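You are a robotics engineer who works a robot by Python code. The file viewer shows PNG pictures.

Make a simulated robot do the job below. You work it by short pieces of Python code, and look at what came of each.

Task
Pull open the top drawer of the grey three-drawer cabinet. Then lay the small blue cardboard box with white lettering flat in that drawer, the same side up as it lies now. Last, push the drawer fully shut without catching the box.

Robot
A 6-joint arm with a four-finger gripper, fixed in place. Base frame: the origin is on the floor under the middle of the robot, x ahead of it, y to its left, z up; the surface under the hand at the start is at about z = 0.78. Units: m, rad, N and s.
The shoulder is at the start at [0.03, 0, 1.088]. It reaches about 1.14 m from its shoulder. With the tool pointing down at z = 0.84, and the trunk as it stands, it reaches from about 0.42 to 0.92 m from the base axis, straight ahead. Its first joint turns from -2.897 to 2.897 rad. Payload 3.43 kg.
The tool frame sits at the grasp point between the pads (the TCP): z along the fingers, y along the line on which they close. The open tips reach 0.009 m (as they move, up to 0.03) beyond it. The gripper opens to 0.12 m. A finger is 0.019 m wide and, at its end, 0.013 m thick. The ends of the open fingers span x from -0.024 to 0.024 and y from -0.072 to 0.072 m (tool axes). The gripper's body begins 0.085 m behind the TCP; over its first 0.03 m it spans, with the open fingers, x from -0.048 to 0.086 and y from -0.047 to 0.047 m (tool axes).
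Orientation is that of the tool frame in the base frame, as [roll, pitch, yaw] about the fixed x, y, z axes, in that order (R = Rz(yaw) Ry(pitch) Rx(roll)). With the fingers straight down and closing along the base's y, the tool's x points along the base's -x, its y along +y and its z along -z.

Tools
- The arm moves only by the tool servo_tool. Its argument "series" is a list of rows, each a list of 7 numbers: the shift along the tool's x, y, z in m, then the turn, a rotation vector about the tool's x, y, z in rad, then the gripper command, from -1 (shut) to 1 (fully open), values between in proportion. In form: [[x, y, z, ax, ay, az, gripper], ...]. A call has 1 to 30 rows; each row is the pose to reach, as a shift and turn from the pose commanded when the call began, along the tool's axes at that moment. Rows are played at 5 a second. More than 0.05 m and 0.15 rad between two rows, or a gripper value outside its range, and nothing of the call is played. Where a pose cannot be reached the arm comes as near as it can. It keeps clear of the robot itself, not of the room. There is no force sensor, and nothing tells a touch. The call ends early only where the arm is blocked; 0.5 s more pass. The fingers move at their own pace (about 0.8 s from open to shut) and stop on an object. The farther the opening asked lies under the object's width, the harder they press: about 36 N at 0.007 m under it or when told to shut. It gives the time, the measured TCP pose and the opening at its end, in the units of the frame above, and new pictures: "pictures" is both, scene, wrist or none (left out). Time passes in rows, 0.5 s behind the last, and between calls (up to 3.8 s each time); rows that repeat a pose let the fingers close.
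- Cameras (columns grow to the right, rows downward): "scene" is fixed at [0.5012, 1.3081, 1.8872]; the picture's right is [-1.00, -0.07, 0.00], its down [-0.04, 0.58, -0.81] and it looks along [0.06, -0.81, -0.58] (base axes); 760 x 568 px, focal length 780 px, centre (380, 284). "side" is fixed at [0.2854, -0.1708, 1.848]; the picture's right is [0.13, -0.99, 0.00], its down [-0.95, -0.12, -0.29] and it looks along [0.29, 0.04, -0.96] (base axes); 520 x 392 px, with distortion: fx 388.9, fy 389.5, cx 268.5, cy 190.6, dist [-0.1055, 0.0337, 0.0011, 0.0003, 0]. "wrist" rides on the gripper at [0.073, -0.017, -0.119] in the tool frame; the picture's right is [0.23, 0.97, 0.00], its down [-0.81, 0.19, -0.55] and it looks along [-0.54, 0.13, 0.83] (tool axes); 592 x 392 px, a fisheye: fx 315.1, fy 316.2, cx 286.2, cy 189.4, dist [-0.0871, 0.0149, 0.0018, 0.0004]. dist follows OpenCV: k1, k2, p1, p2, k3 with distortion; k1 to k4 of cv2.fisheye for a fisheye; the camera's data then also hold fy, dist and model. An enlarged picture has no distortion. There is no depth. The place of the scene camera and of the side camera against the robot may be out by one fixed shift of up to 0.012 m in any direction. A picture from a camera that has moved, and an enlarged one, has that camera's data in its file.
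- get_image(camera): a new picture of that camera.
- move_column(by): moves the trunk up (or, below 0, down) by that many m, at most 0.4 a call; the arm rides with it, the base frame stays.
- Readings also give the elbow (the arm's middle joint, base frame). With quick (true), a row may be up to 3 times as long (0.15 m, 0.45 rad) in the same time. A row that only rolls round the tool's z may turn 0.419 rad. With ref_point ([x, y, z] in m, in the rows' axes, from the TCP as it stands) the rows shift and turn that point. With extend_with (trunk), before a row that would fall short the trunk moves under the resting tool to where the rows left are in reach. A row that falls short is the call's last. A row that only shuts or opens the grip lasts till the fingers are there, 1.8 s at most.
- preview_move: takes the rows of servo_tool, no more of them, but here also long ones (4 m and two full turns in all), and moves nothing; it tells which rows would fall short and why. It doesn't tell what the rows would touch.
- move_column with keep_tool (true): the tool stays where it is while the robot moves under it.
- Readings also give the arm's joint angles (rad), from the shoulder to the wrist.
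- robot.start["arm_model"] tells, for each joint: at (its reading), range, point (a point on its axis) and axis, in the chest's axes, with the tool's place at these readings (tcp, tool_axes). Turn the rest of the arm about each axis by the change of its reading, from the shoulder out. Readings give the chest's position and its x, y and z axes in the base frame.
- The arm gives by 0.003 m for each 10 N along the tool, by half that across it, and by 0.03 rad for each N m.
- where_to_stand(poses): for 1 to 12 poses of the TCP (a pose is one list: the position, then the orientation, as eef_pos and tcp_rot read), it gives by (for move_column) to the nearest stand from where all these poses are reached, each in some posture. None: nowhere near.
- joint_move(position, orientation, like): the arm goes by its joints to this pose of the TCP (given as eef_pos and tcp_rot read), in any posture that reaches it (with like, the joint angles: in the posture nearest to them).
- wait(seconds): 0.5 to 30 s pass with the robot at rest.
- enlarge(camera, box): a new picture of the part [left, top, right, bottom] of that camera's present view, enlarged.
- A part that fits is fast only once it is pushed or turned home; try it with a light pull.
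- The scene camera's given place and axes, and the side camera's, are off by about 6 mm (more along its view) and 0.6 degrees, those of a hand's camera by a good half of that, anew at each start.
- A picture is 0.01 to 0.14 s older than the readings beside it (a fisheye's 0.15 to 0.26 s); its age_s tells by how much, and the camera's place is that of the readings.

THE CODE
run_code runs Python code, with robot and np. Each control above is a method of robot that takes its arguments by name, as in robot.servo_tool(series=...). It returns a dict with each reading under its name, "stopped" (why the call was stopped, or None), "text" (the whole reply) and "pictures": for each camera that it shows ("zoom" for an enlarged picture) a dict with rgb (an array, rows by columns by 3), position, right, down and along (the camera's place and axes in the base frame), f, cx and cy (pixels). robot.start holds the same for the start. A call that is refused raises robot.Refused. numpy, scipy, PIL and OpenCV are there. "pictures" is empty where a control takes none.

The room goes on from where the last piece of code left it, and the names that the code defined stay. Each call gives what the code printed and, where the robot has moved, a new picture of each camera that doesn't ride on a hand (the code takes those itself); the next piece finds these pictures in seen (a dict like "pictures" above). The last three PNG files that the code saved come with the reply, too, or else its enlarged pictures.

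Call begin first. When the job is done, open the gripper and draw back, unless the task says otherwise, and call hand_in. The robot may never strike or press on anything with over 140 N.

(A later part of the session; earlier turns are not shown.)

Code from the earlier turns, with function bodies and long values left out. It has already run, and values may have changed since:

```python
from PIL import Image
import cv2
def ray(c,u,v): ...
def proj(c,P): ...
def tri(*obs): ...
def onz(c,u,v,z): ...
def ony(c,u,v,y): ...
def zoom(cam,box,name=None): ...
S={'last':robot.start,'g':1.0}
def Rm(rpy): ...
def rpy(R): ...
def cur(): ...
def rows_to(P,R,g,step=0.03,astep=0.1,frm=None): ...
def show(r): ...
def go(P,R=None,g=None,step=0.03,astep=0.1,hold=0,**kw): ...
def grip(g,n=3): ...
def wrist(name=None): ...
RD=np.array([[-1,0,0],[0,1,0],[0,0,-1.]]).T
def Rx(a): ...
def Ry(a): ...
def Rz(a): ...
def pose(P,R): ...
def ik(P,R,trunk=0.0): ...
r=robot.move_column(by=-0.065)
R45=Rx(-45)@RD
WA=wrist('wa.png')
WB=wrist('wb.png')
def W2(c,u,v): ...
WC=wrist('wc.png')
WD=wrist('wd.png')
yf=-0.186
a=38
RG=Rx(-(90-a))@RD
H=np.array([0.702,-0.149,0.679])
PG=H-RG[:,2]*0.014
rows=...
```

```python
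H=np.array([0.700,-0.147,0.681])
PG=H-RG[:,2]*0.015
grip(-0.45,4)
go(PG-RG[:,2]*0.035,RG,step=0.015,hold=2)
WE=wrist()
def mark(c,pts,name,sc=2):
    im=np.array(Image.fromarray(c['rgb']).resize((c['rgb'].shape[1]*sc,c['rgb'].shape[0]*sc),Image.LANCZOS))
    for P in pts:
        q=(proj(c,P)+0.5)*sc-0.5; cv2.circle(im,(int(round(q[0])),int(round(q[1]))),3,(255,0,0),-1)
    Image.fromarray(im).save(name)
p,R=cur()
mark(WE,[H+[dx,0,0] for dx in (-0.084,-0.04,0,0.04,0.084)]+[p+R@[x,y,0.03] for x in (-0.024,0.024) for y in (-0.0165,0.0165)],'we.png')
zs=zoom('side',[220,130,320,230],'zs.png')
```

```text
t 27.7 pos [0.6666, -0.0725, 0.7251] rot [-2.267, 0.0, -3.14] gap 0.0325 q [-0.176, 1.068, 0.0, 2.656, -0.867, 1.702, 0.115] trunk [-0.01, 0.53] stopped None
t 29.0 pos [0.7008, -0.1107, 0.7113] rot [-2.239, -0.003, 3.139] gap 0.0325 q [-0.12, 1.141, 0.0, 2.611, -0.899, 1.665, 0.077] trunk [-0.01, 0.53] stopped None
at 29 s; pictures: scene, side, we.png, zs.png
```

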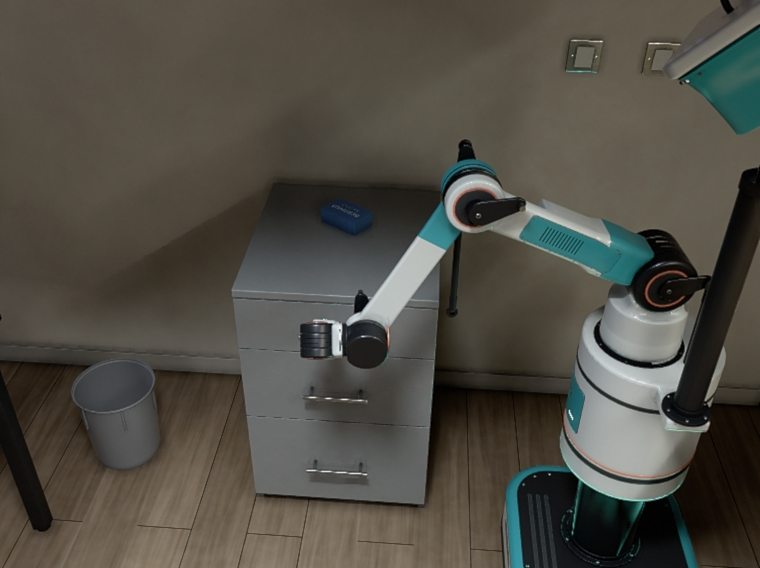

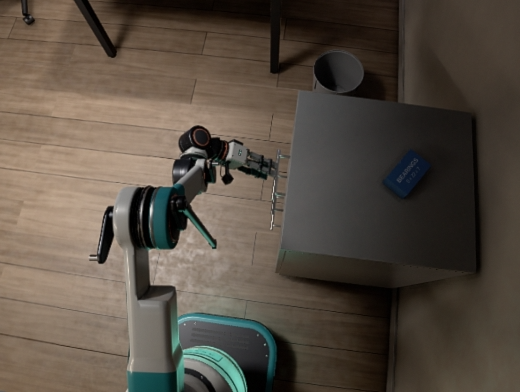

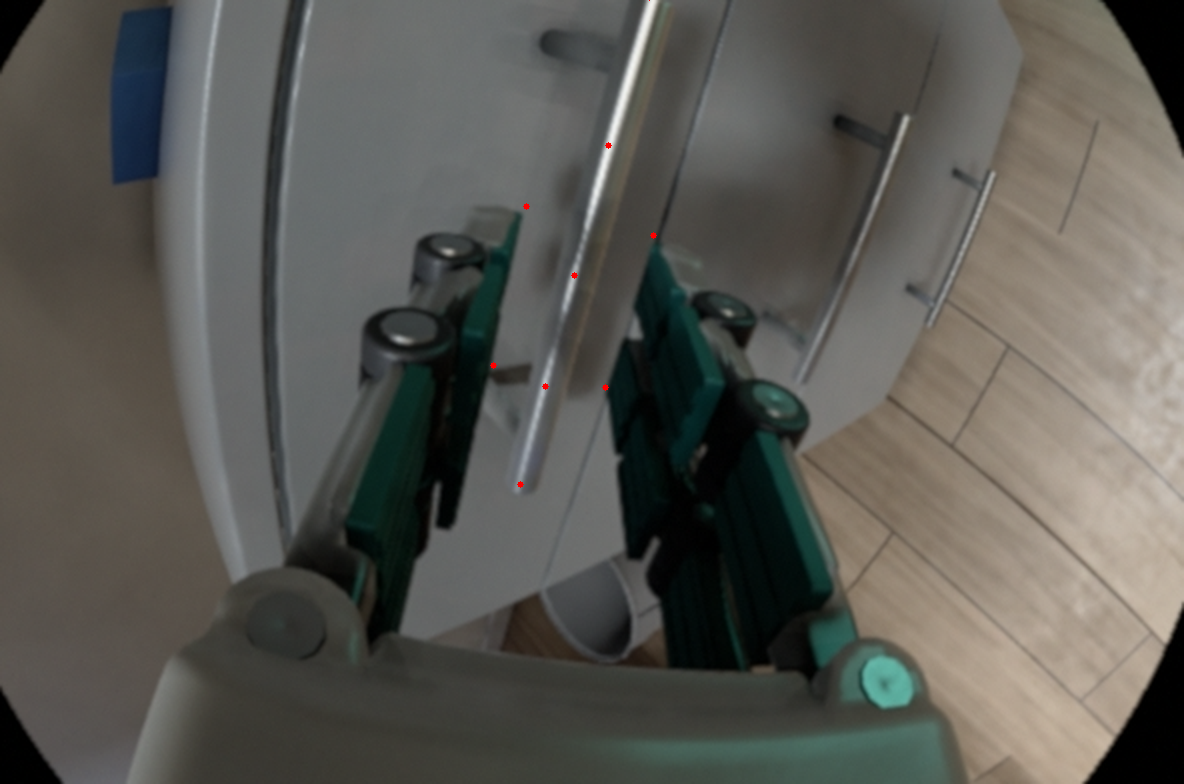

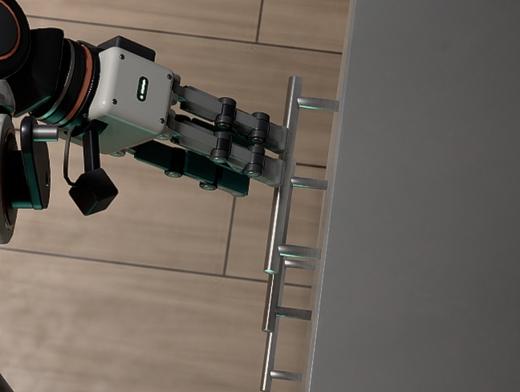

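```python
PG=H+RG[:,1]*0.001-RG[:,2]*0.015
go(PG,RG,step=0.008,hold=2)
wrist('w1.png')
zs=zoom('side',[230,140,310,220],'zs.png')
grip(-1,4)
wrist('w2.png')
```

```text
t 30.5 pos [0.6989, -0.1334, 0.6881] rot [-2.227, -0.003, 3.14] gap 0.0325 q [-0.087, 1.19, 0.0, 2.644, -0.911, 1.641, 0.054] trunk [-0.01, 0.53] stopped None
t 31.9 pos [0.6984, -0.133, 0.688] rot [-2.228, 0.002, 3.14] gap 0.0115 q [-0.087, 1.19, 0.0, 2.648, -0.911, 1.635, 0.058] trunk [-0.01, 0.53] stopped None
at 32 s; pictures: scene, side, w1.png, zs.png, w2.png
```

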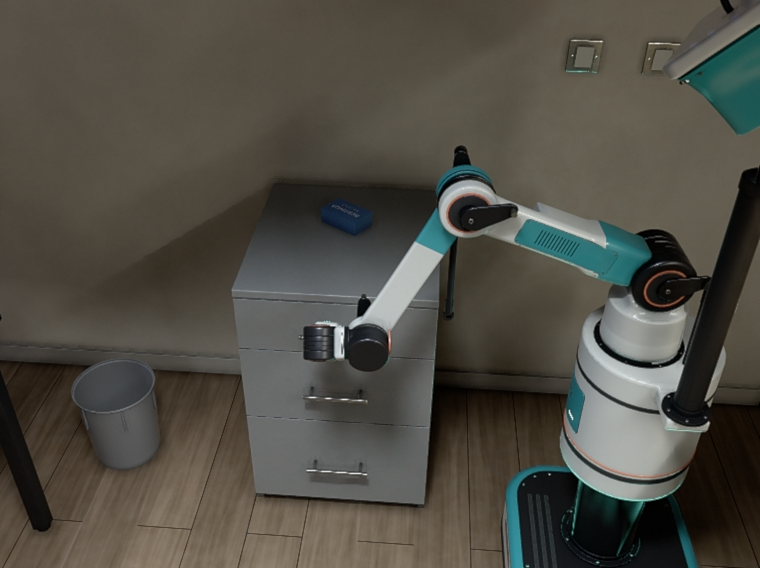

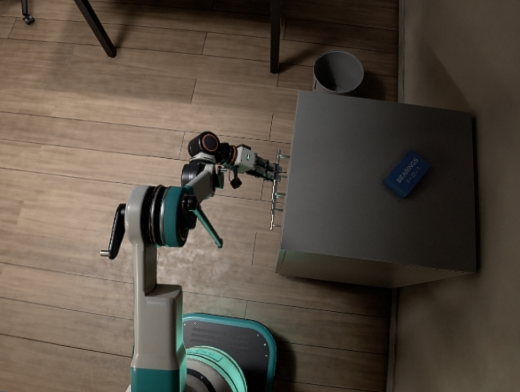

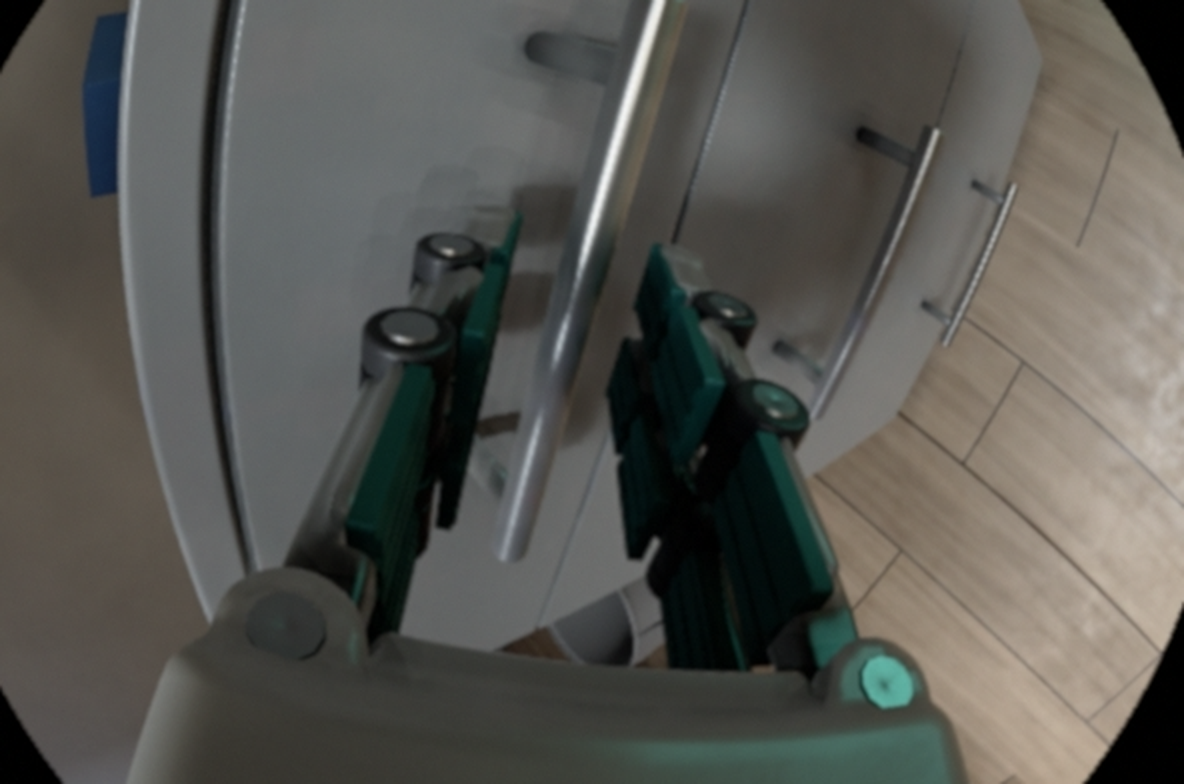

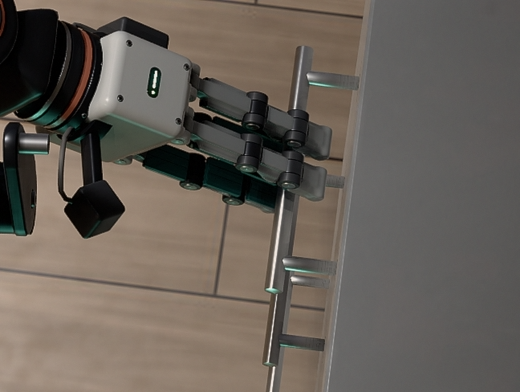

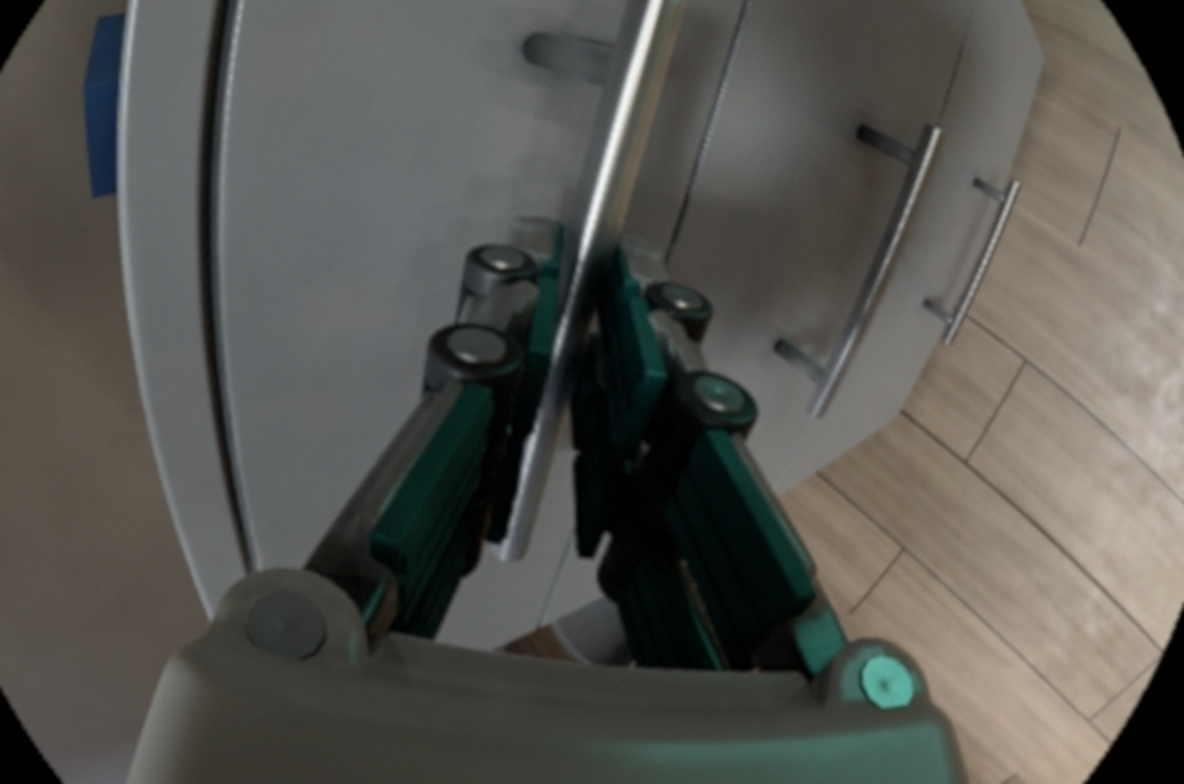

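```python
P0,R0=cur()
def slide(dvec,step=0.008,hold=1,g=None):
    # pure translation of the commanded pose
    if g is None: g=S['g']
    R=cur()[1]; d=R.T@np.array(dvec,float); n=int(np.ceil(np.linalg.norm(d)/step))
    rows=[list(map(float,np.r_[d*i/n,0,0,0,g])) for i in range(1,n+1)]
    r=robot.servo_tool(series=rows+[rows[-1]]*hold); S['last']=r; show(r)
    if r['stopped']: print(r['text'])
    return r
slide([0,0.04,0],step=0.005)
wrist('w1.png')
```

```text
t 33.9 pos [0.699, -0.0947, 0.6877] rot [-2.231, 0.001, -3.141] gap 0.0115 q [-0.143, 1.192, 0.0, 2.637, -0.906, 1.679, 0.093] trunk [-0.01, 0.53] stopped None
at 34 s; pictures: scene, side, w1.png
```

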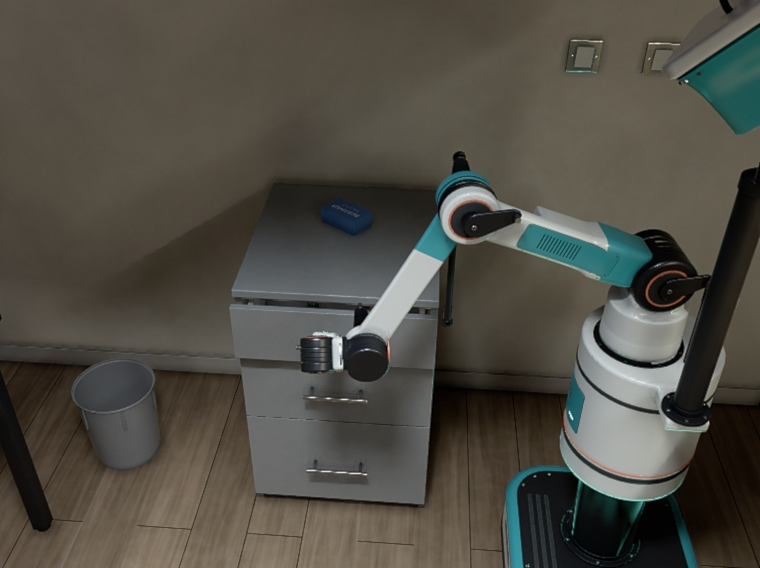

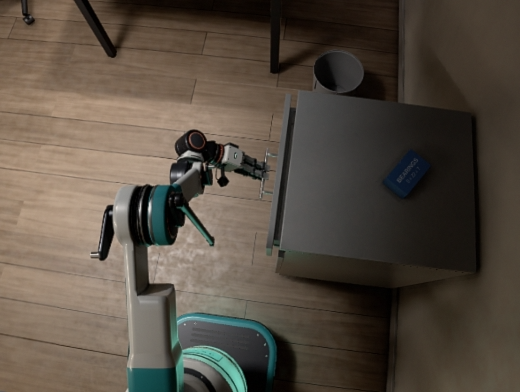

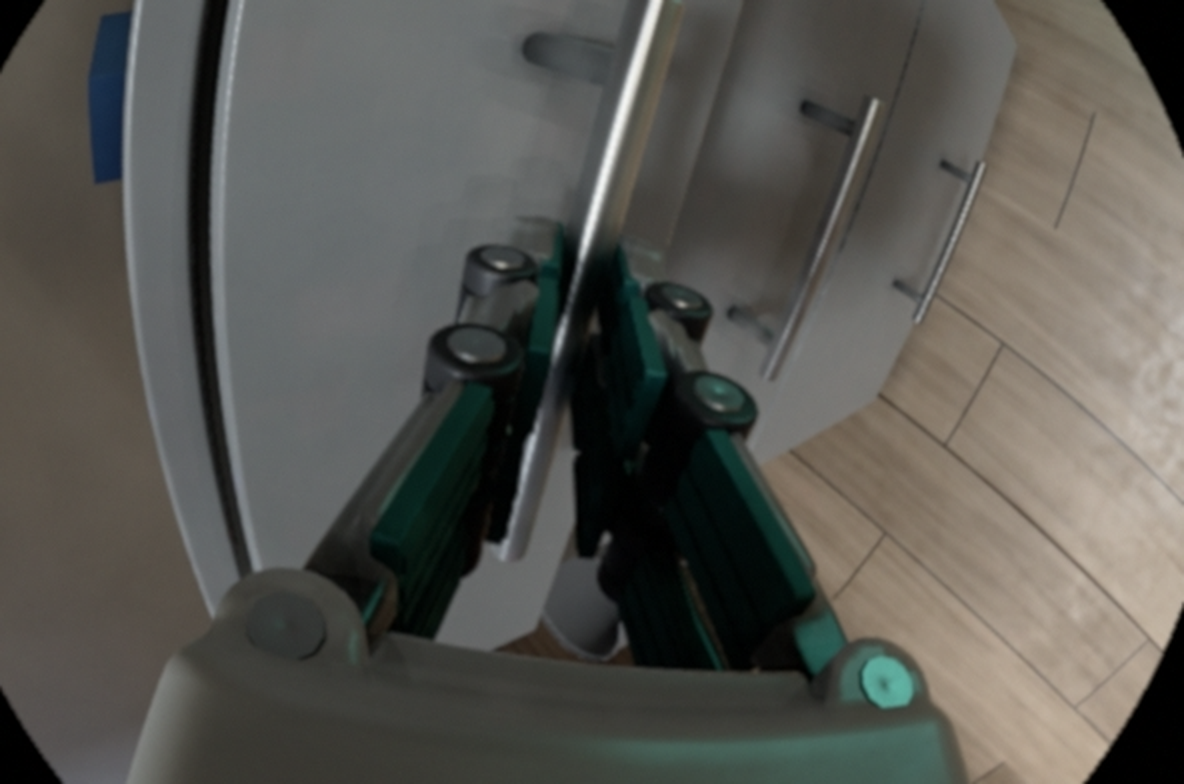

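```python
slide([0,0.08,0],step=0.008)
slide([0,0.08,0],step=0.008)
wrist('w1.png')
zs=zoom('side',[170,80,350,280],'zs.png')
zc=zoom('scene',[200,260,460,450],'zc.png')
```

```text
t 36.4 pos [0.6986, -0.0146, 0.6878] rot [-2.229, 0.001, -3.141] gap 0.0115 q [-0.258, 1.211, 0.0, 2.597, -0.895, 1.77, 0.166] trunk [-0.01, 0.53] stopped None
t 38.7 pos [0.6982, 0.0648, 0.6879] rot [-2.229, -0.001, -3.141] gap 0.0115 q [-0.367, 1.244, 0.0, 2.536, -0.88, 1.855, 0.236] trunk [-0.01, 0.53] stopped None
at 39 s; pictures: scene, side, w1.png, zs.png, zc.png
```

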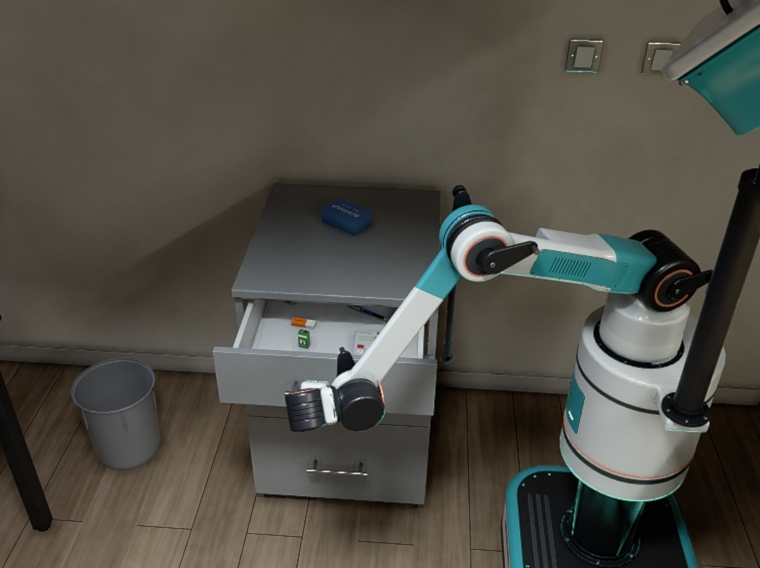

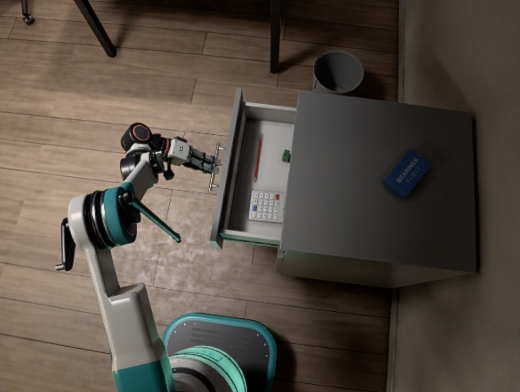

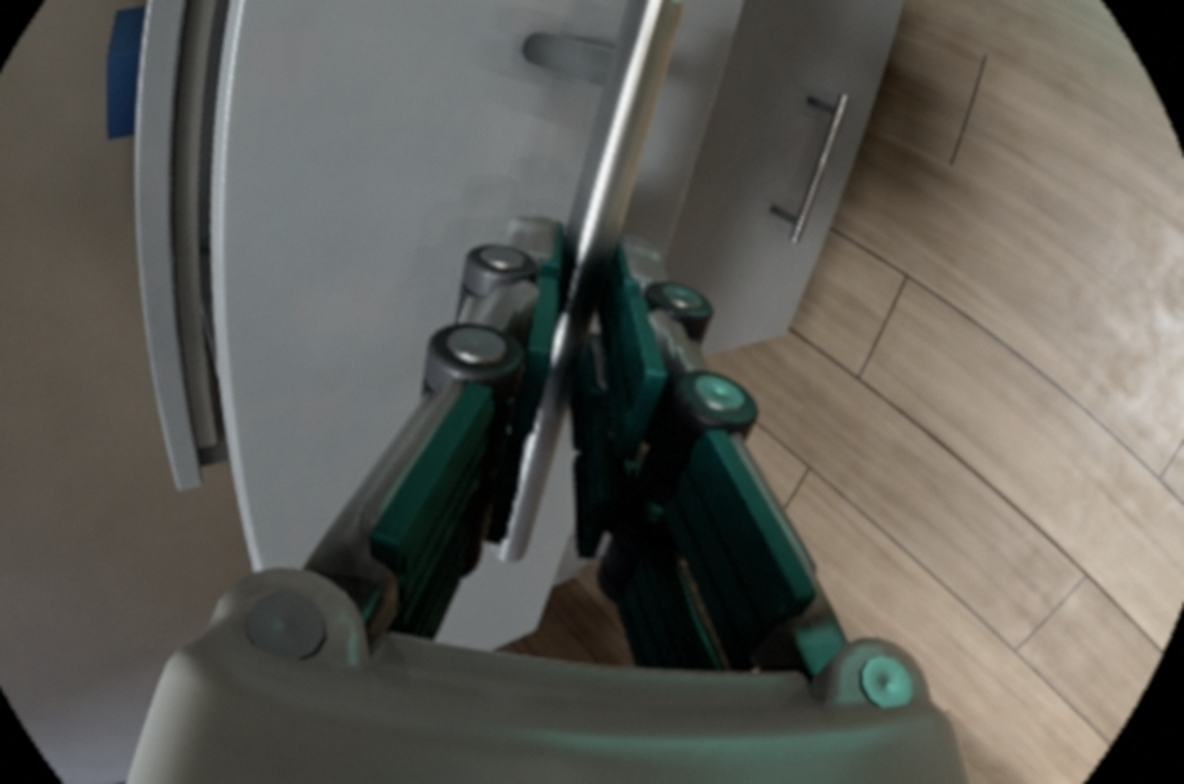

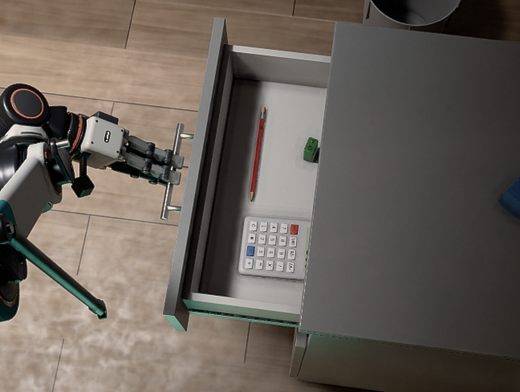

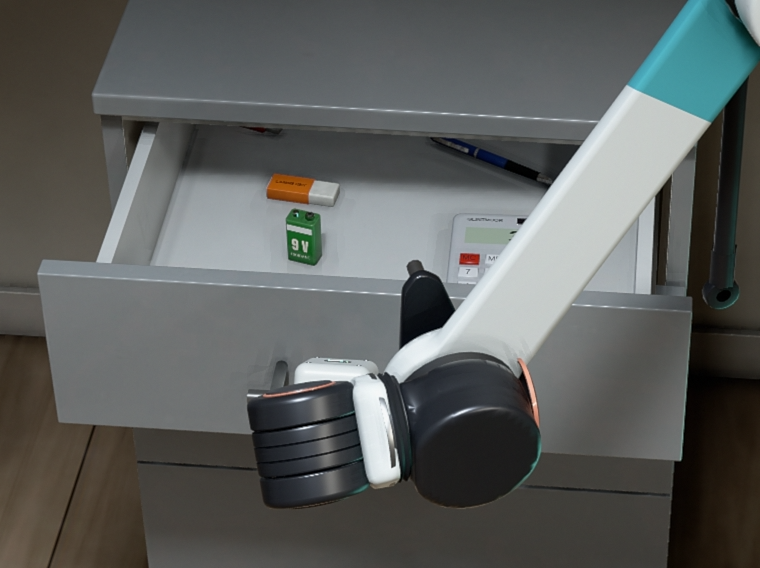

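```python
for k in range(3):
    y0=cur()[0][1]
    r=slide([0,0.035,0],step=0.005)
    dy=cur()[0][1]-y0; print(dy)
    if r['stopped'] or dy<0.031 or abs(r['finger_gap']-0.0115)>0.001: break
wrist('w1.png')
zs=zoom('side',[150,80,330,280],'zs.png')
zc=zoom('scene',[190,270,460,470],'zc.png')
```

```text
t 40.6 pos [0.6991, 0.0989, 0.6872] rot [-2.229, 0.001, -3.141] gap 0.0115 q [-0.412, 1.264, 0.0, 2.501, -0.869, 1.888, 0.265] trunk [-0.01, 0.53] stopped None
0.034100000000000005
t 42.4 pos [0.6988, 0.1353, 0.6877] rot [-2.229, -0.001, -3.141] gap 0.0115 q [-0.456, 1.286, 0.0, 2.461, -0.859, 1.922, 0.295] trunk [-0.01, 0.53] stopped None
0.0364
t 44.3 pos [0.6998, 0.1693, 0.6883] rot [-2.231, -0.001, -3.141] gap 0.0115 q [-0.496, 1.312, 0.0, 2.419, -0.848, 1.951, 0.323] trunk [-0.01, 0.53] stopped None
0.034
at 44 s; pictures: scene, side, w1.png, zs.png, zc.png
```

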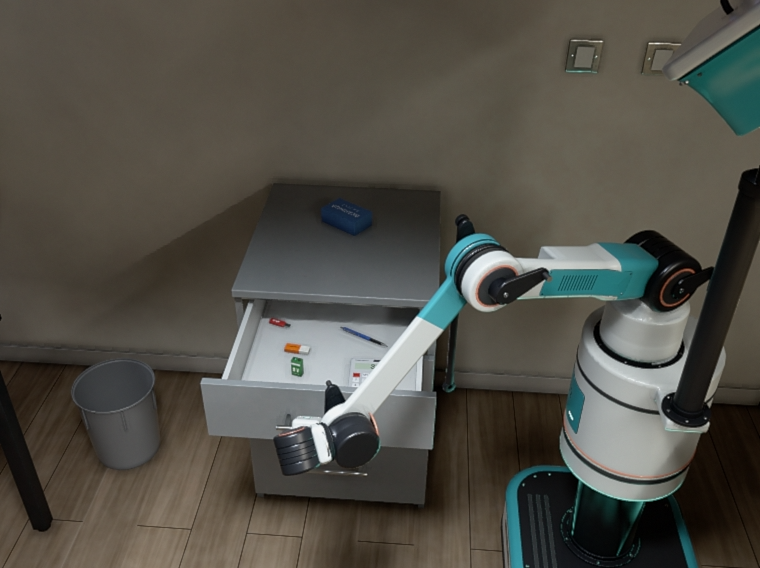

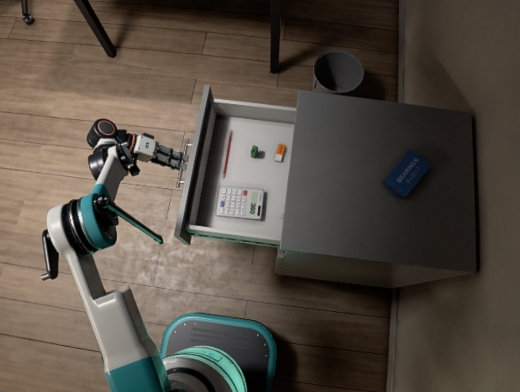

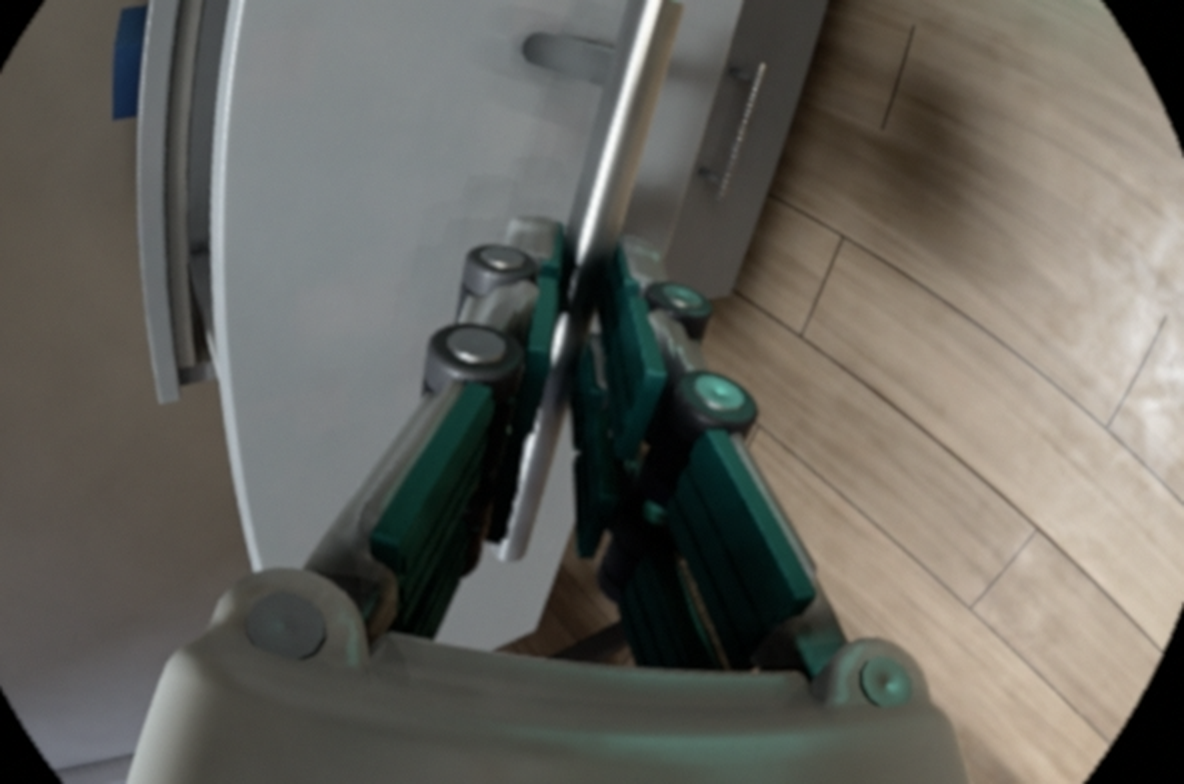

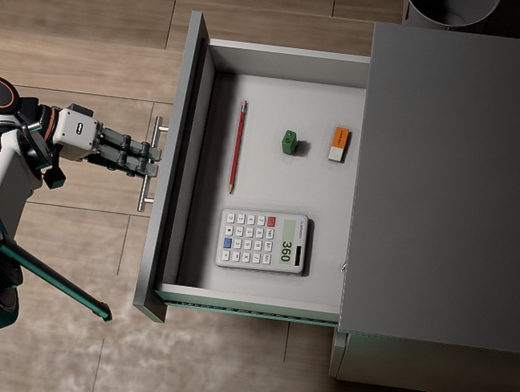

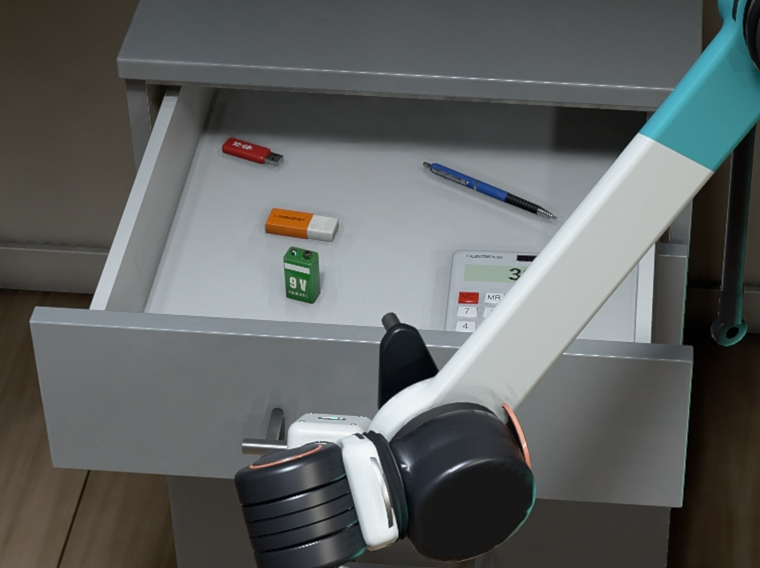

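```python
print('calc corner',tri((zs,307,215),(zc,455,251)))
print('eraser end',tri((zs,340,162),(zc,337,219)))
print('battery top',tri((zs,291,137),(zc,302,253)))
print('floor front far corner / side', onz(zs,215,72,0.615),onz(zs,364,85,0.615))
for n,(u,v) in dict(calc1=(222,208),calc2=(307,215),calc3=(302,274),calc4=(216,266),bat1=(282,151),bat2=(293,156),er1=(329,160),er2=(340,162),er3=(348,129),pen1=(231,193),pen2=(246,100),pentip=(343,268)).items():
    print(n,onz(zs,u,v,0.625))
for n,(u,v) in dict(calc2=(455,251),bat1=(312,304),bat2=(320,291),er1=(332,242),er2=(338,226),pen1=(424,165),pen2=(556,218),usb=(283,160)).items():
    print('scene',n,onz(zc,u,v,0.625))
zb=zoom('side',[375,140,440,205],'zb.png')
zb2=zoom('scene',[305,185,390,245],'zb2.png')
```

```text
calc corner (array([ 0.6622, -0.1086,  0.6417]), [0.0092, 0.0092])
eraser end (array([ 0.7697, -0.1524,  0.6325]), [0.0108, 0.0108])
battery top (array([ 0.7869, -0.0645,  0.6698]), [0.0082, 0.0082])
floor front far corner / side [0.9105 0.0968 0.615 ] [ 0.9192 -0.1763  0.615 ]
calc1 [0.6516 0.0394 0.625 ]
calc2 [ 0.6578 -0.1066  0.625 ]
calc3 [ 0.5546 -0.1119  0.625 ]
calc4 [0.5498 0.0326 0.625 ]
bat1 [ 0.7686 -0.0477  0.625 ]
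bat2 [ 0.7617 -0.0681  0.625 ]
er1 [ 0.7623 -0.1315  0.625 ]
er2 [ 0.7611 -0.151   0.625 ]
er3 [ 0.8249 -0.1576  0.625 ]
pen1 [0.6803 0.0285 0.625 ]
pen2 [0.8575 0.0302 0.625 ]
pentip [ 0.5736 -0.1785  0.625 ]
scene calc2 [ 0.6735 -0.1318  0.625 ]
scene bat1 [ 0.7873 -0.0556  0.625 ]
scene bat2 [ 0.783  -0.0723  0.625 ]
scene er1 [ 0.7821 -0.1361  0.625 ]
scene er2 [ 0.78   -0.1578  0.625 ]
scene pen1 [ 0.7138 -0.2485  0.625 ]
scene pen2 [ 0.5886 -0.1824  0.625 ]
scene usb [ 0.8437 -0.2466  0.625 ]
at 44 s; pictures: zb.png, zb2.png
```

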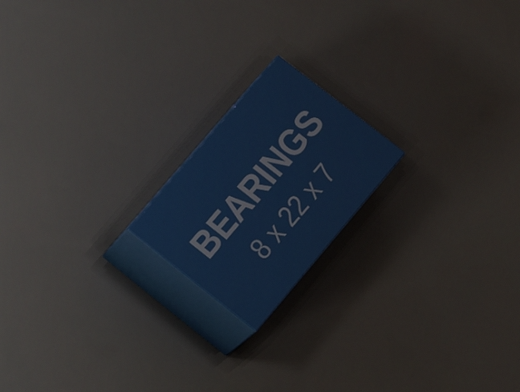

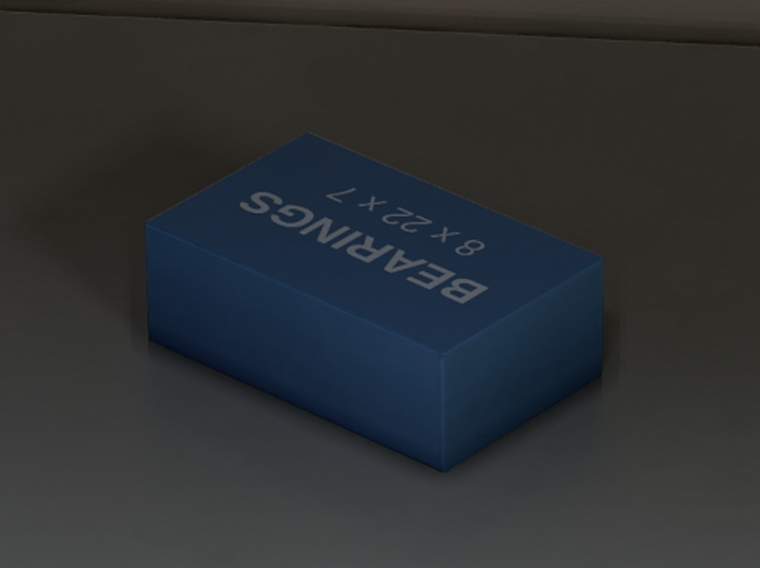

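```python
for k in range(3):
    y0=cur()[0][1]
    r=slide([0,0.012,0],step=0.003)
    dy=cur()[0][1]-y0; print(dy)
    if r['stopped'] or dy<0.009 or abs(r['finger_gap']-0.0115)>0.001: break
wrist('w1.png')
```

```text
t 45.8 pos [0.7009, 0.1794, 0.6881] rot [-2.231, -0.001, -3.141] gap 0.0115 q [-0.508, 1.321, 0.0, 2.403, -0.845, 1.962, 0.333] trunk [-0.01, 0.53] stopped None
0.010099999999999998
t 47.1 pos [0.6992, 0.1925, 0.6882] rot [-2.229, -0.001, -3.141] gap 0.0115 q [-0.522, 1.333, 0.0, 2.386, -0.841, 1.972, 0.342] trunk [-0.01, 0.53] stopped None
0.0131
t 48.6 pos [0.6997, 0.207, 0.688] rot [-2.229, -0.001, -3.141] gap 0.0115 q [-0.538, 1.347, 0.0, 2.365, -0.836, 1.984, 0.354] trunk [-0.01, 0.53] stopped None
0.014499999999999985
at 49 s; pictures: scene, side, w1.png
```

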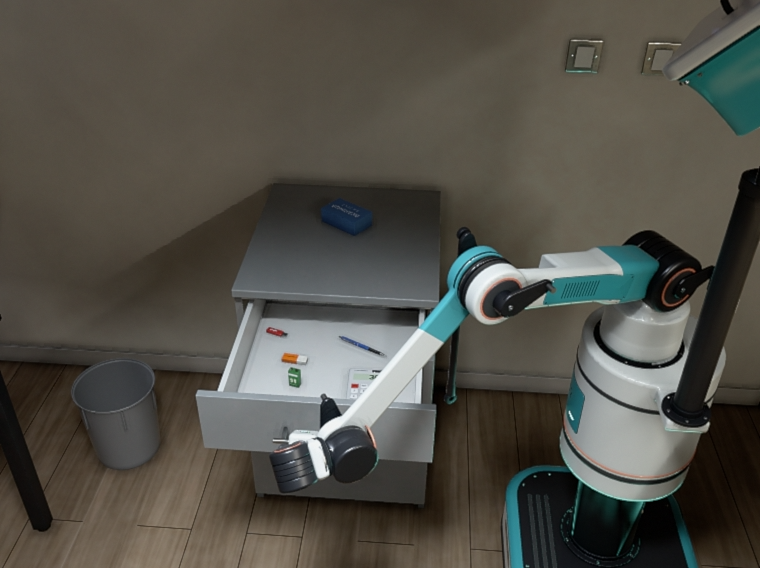

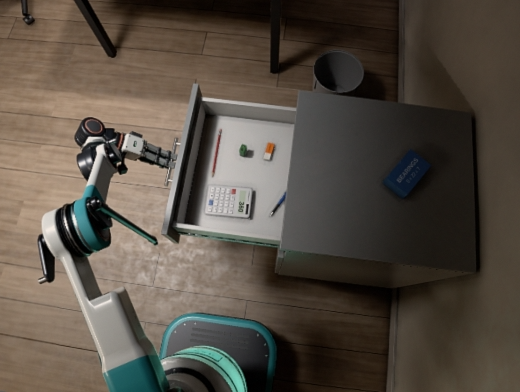

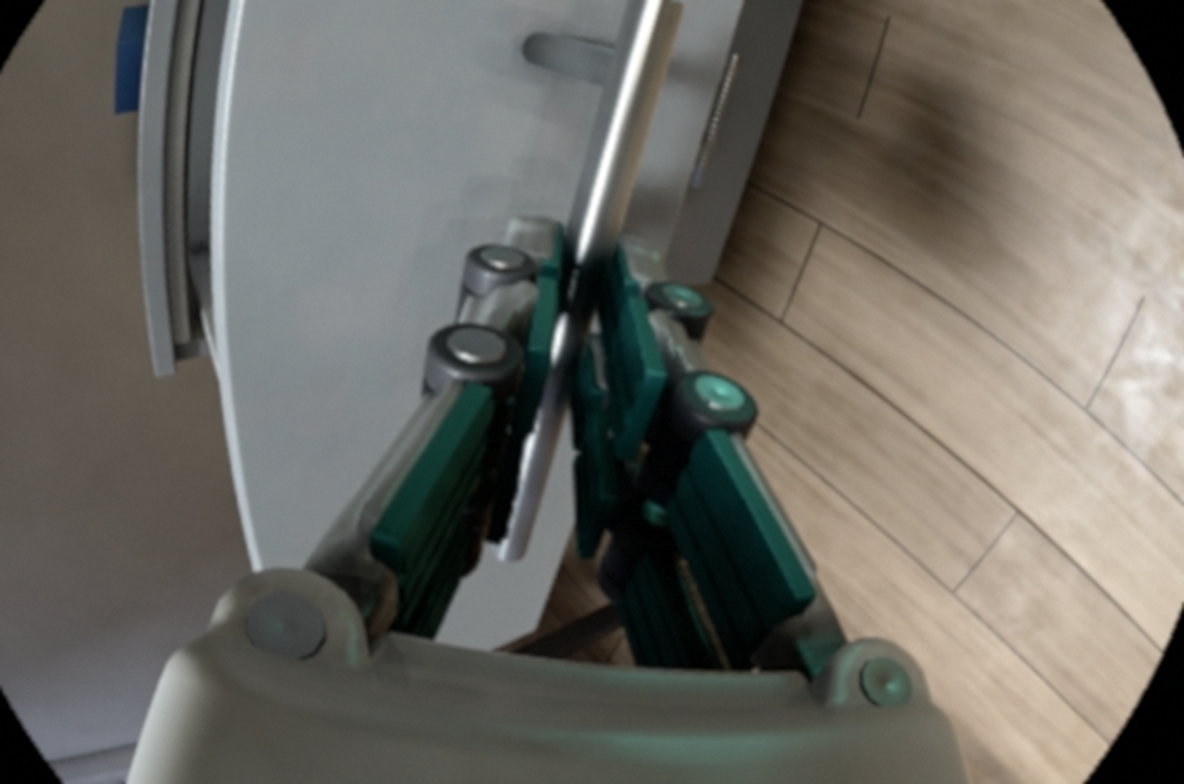

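```python
PO,RO=cur()
grip(-0.47,4)
R42=Rx(-48)@RD
Pa=PO-RO[:,2]*0.035
Pb=Pa+[0,0.01,0.13]
print(ik(Pa,R42,-0.065),ik(Pb,Rx(-35)@RD,-0.065))
pv=robot.preview_move(series=rows_to(Pa,R42,-0.47,0.01)+rows_to(Pb,Rx(-35)@RD,-0.47,10,10))['text'];print(pv)
if 'every row' in pv:
    go(Pa,R42,step=0.008)
    wrist('w1.png')
```

```text
t 49.7 pos [0.699, 0.208, 0.6893] rot [-2.229, -0.001, -3.141] gap 0.0314 q [-0.539, 1.347, 0.0, 2.361, -0.836, 1.986, 0.354] trunk [-0.01, 0.53] stopped None
[-0.5549  1.3165  2.3028  1.9731] [-0.5205  1.0021  2.1481  1.8601]
every row is in reach
t 51.0 pos [0.699, 0.2339, 0.7099] rot [-2.305, -0.002, 3.141] gap 0.0314 q [-0.553, 1.292, 0.0, 2.316, -0.752, 1.97, 0.394] trunk [-0.01, 0.53] stopped None
at 51 s; pictures: scene, side, w1.png
```

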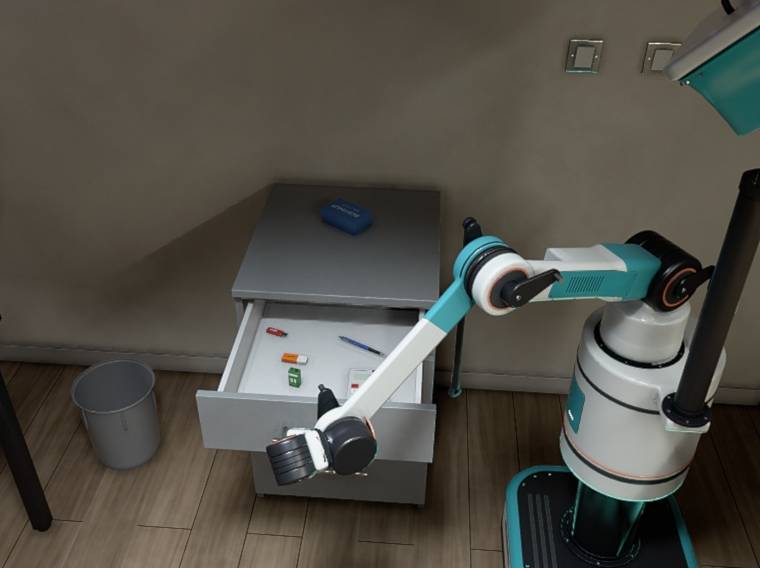

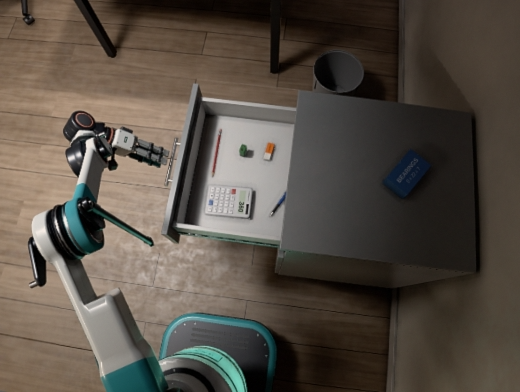

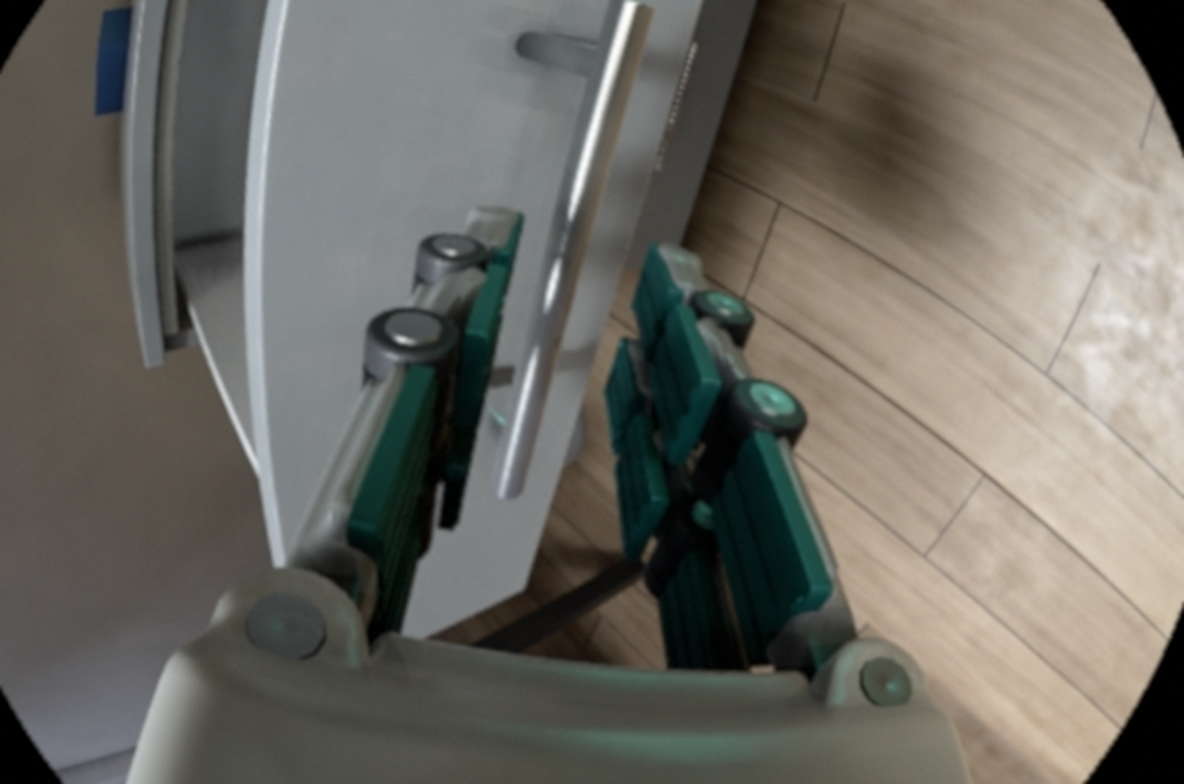

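```python
go(Pa+[0,0.012,0.01],Rx(-46)@RD,step=0.01)
go(Pb+[0,0,0.02],Rx(-35)@RD)
go([0.70,0.12,0.88],RD,g=1)
RP=Rz(-90)@RD
go([0.66,0.0,0.86],RP,hold=1)
V1=wrist('v1.png')
go([0.76,0.0,0.83],RP,hold=1)
V2=wrist('v2.png')
go([0.71,-0.03,0.76],RP,hold=1)
V3=wrist('v3.png')
```

```text
t 51.9 pos [0.6995, 0.2462, 0.7192] rot [-2.337, -0.001, -3.14] gap 0.0314 q [-0.562, 1.274, 0.0, 2.288, -0.719, 1.962, 0.415] trunk [-0.01, 0.53] stopped None
t 53.4 pos [0.6993, 0.2445, 0.8597] rot [-2.536, 0.004, -3.141] gap 0.0314 q [-0.52, 0.949, 0.0, 2.122, -0.541, 1.852, 0.445] trunk [-0.01, 0.53] stopped None
t 55.2 pos [0.6981, 0.1202, 0.8803] rot [-3.135, 0.0, -3.139] gap 0.1203 q [-0.178, 0.679, 0.0, 2.18, -0.003, 1.567, 0.176] trunk [-0.01, 0.53] stopped None
t 58.8 pos [0.6624, -0.0014, 0.8588] rot [-3.139, -0.007, 1.568] gap 0.1203 q [0.005, 0.623, 0.0, 2.302, 0.007, 1.571, 1.569] trunk [-0.01, 0.53] stopped None
t 60.2 pos [0.7573, 0.0007, 0.8312] rot [-3.141, 0.003, 1.569] gap 0.1203 q [0.0, 0.843, 0.0, 2.19, -0.003, 1.567, 1.573] trunk [-0.01, 0.53] stopped None
t 61.5 pos [0.7102, -0.0303, 0.7595] rot [3.141, 0.003, 1.571] gap 0.1203 q [0.044, 0.873, 0.0, 2.402, -0.002, 1.564, 1.529] trunk [-0.01, 0.53] stopped None
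at 62 s; pictures: scene, side, v1.png, v2.png, v3.png
```

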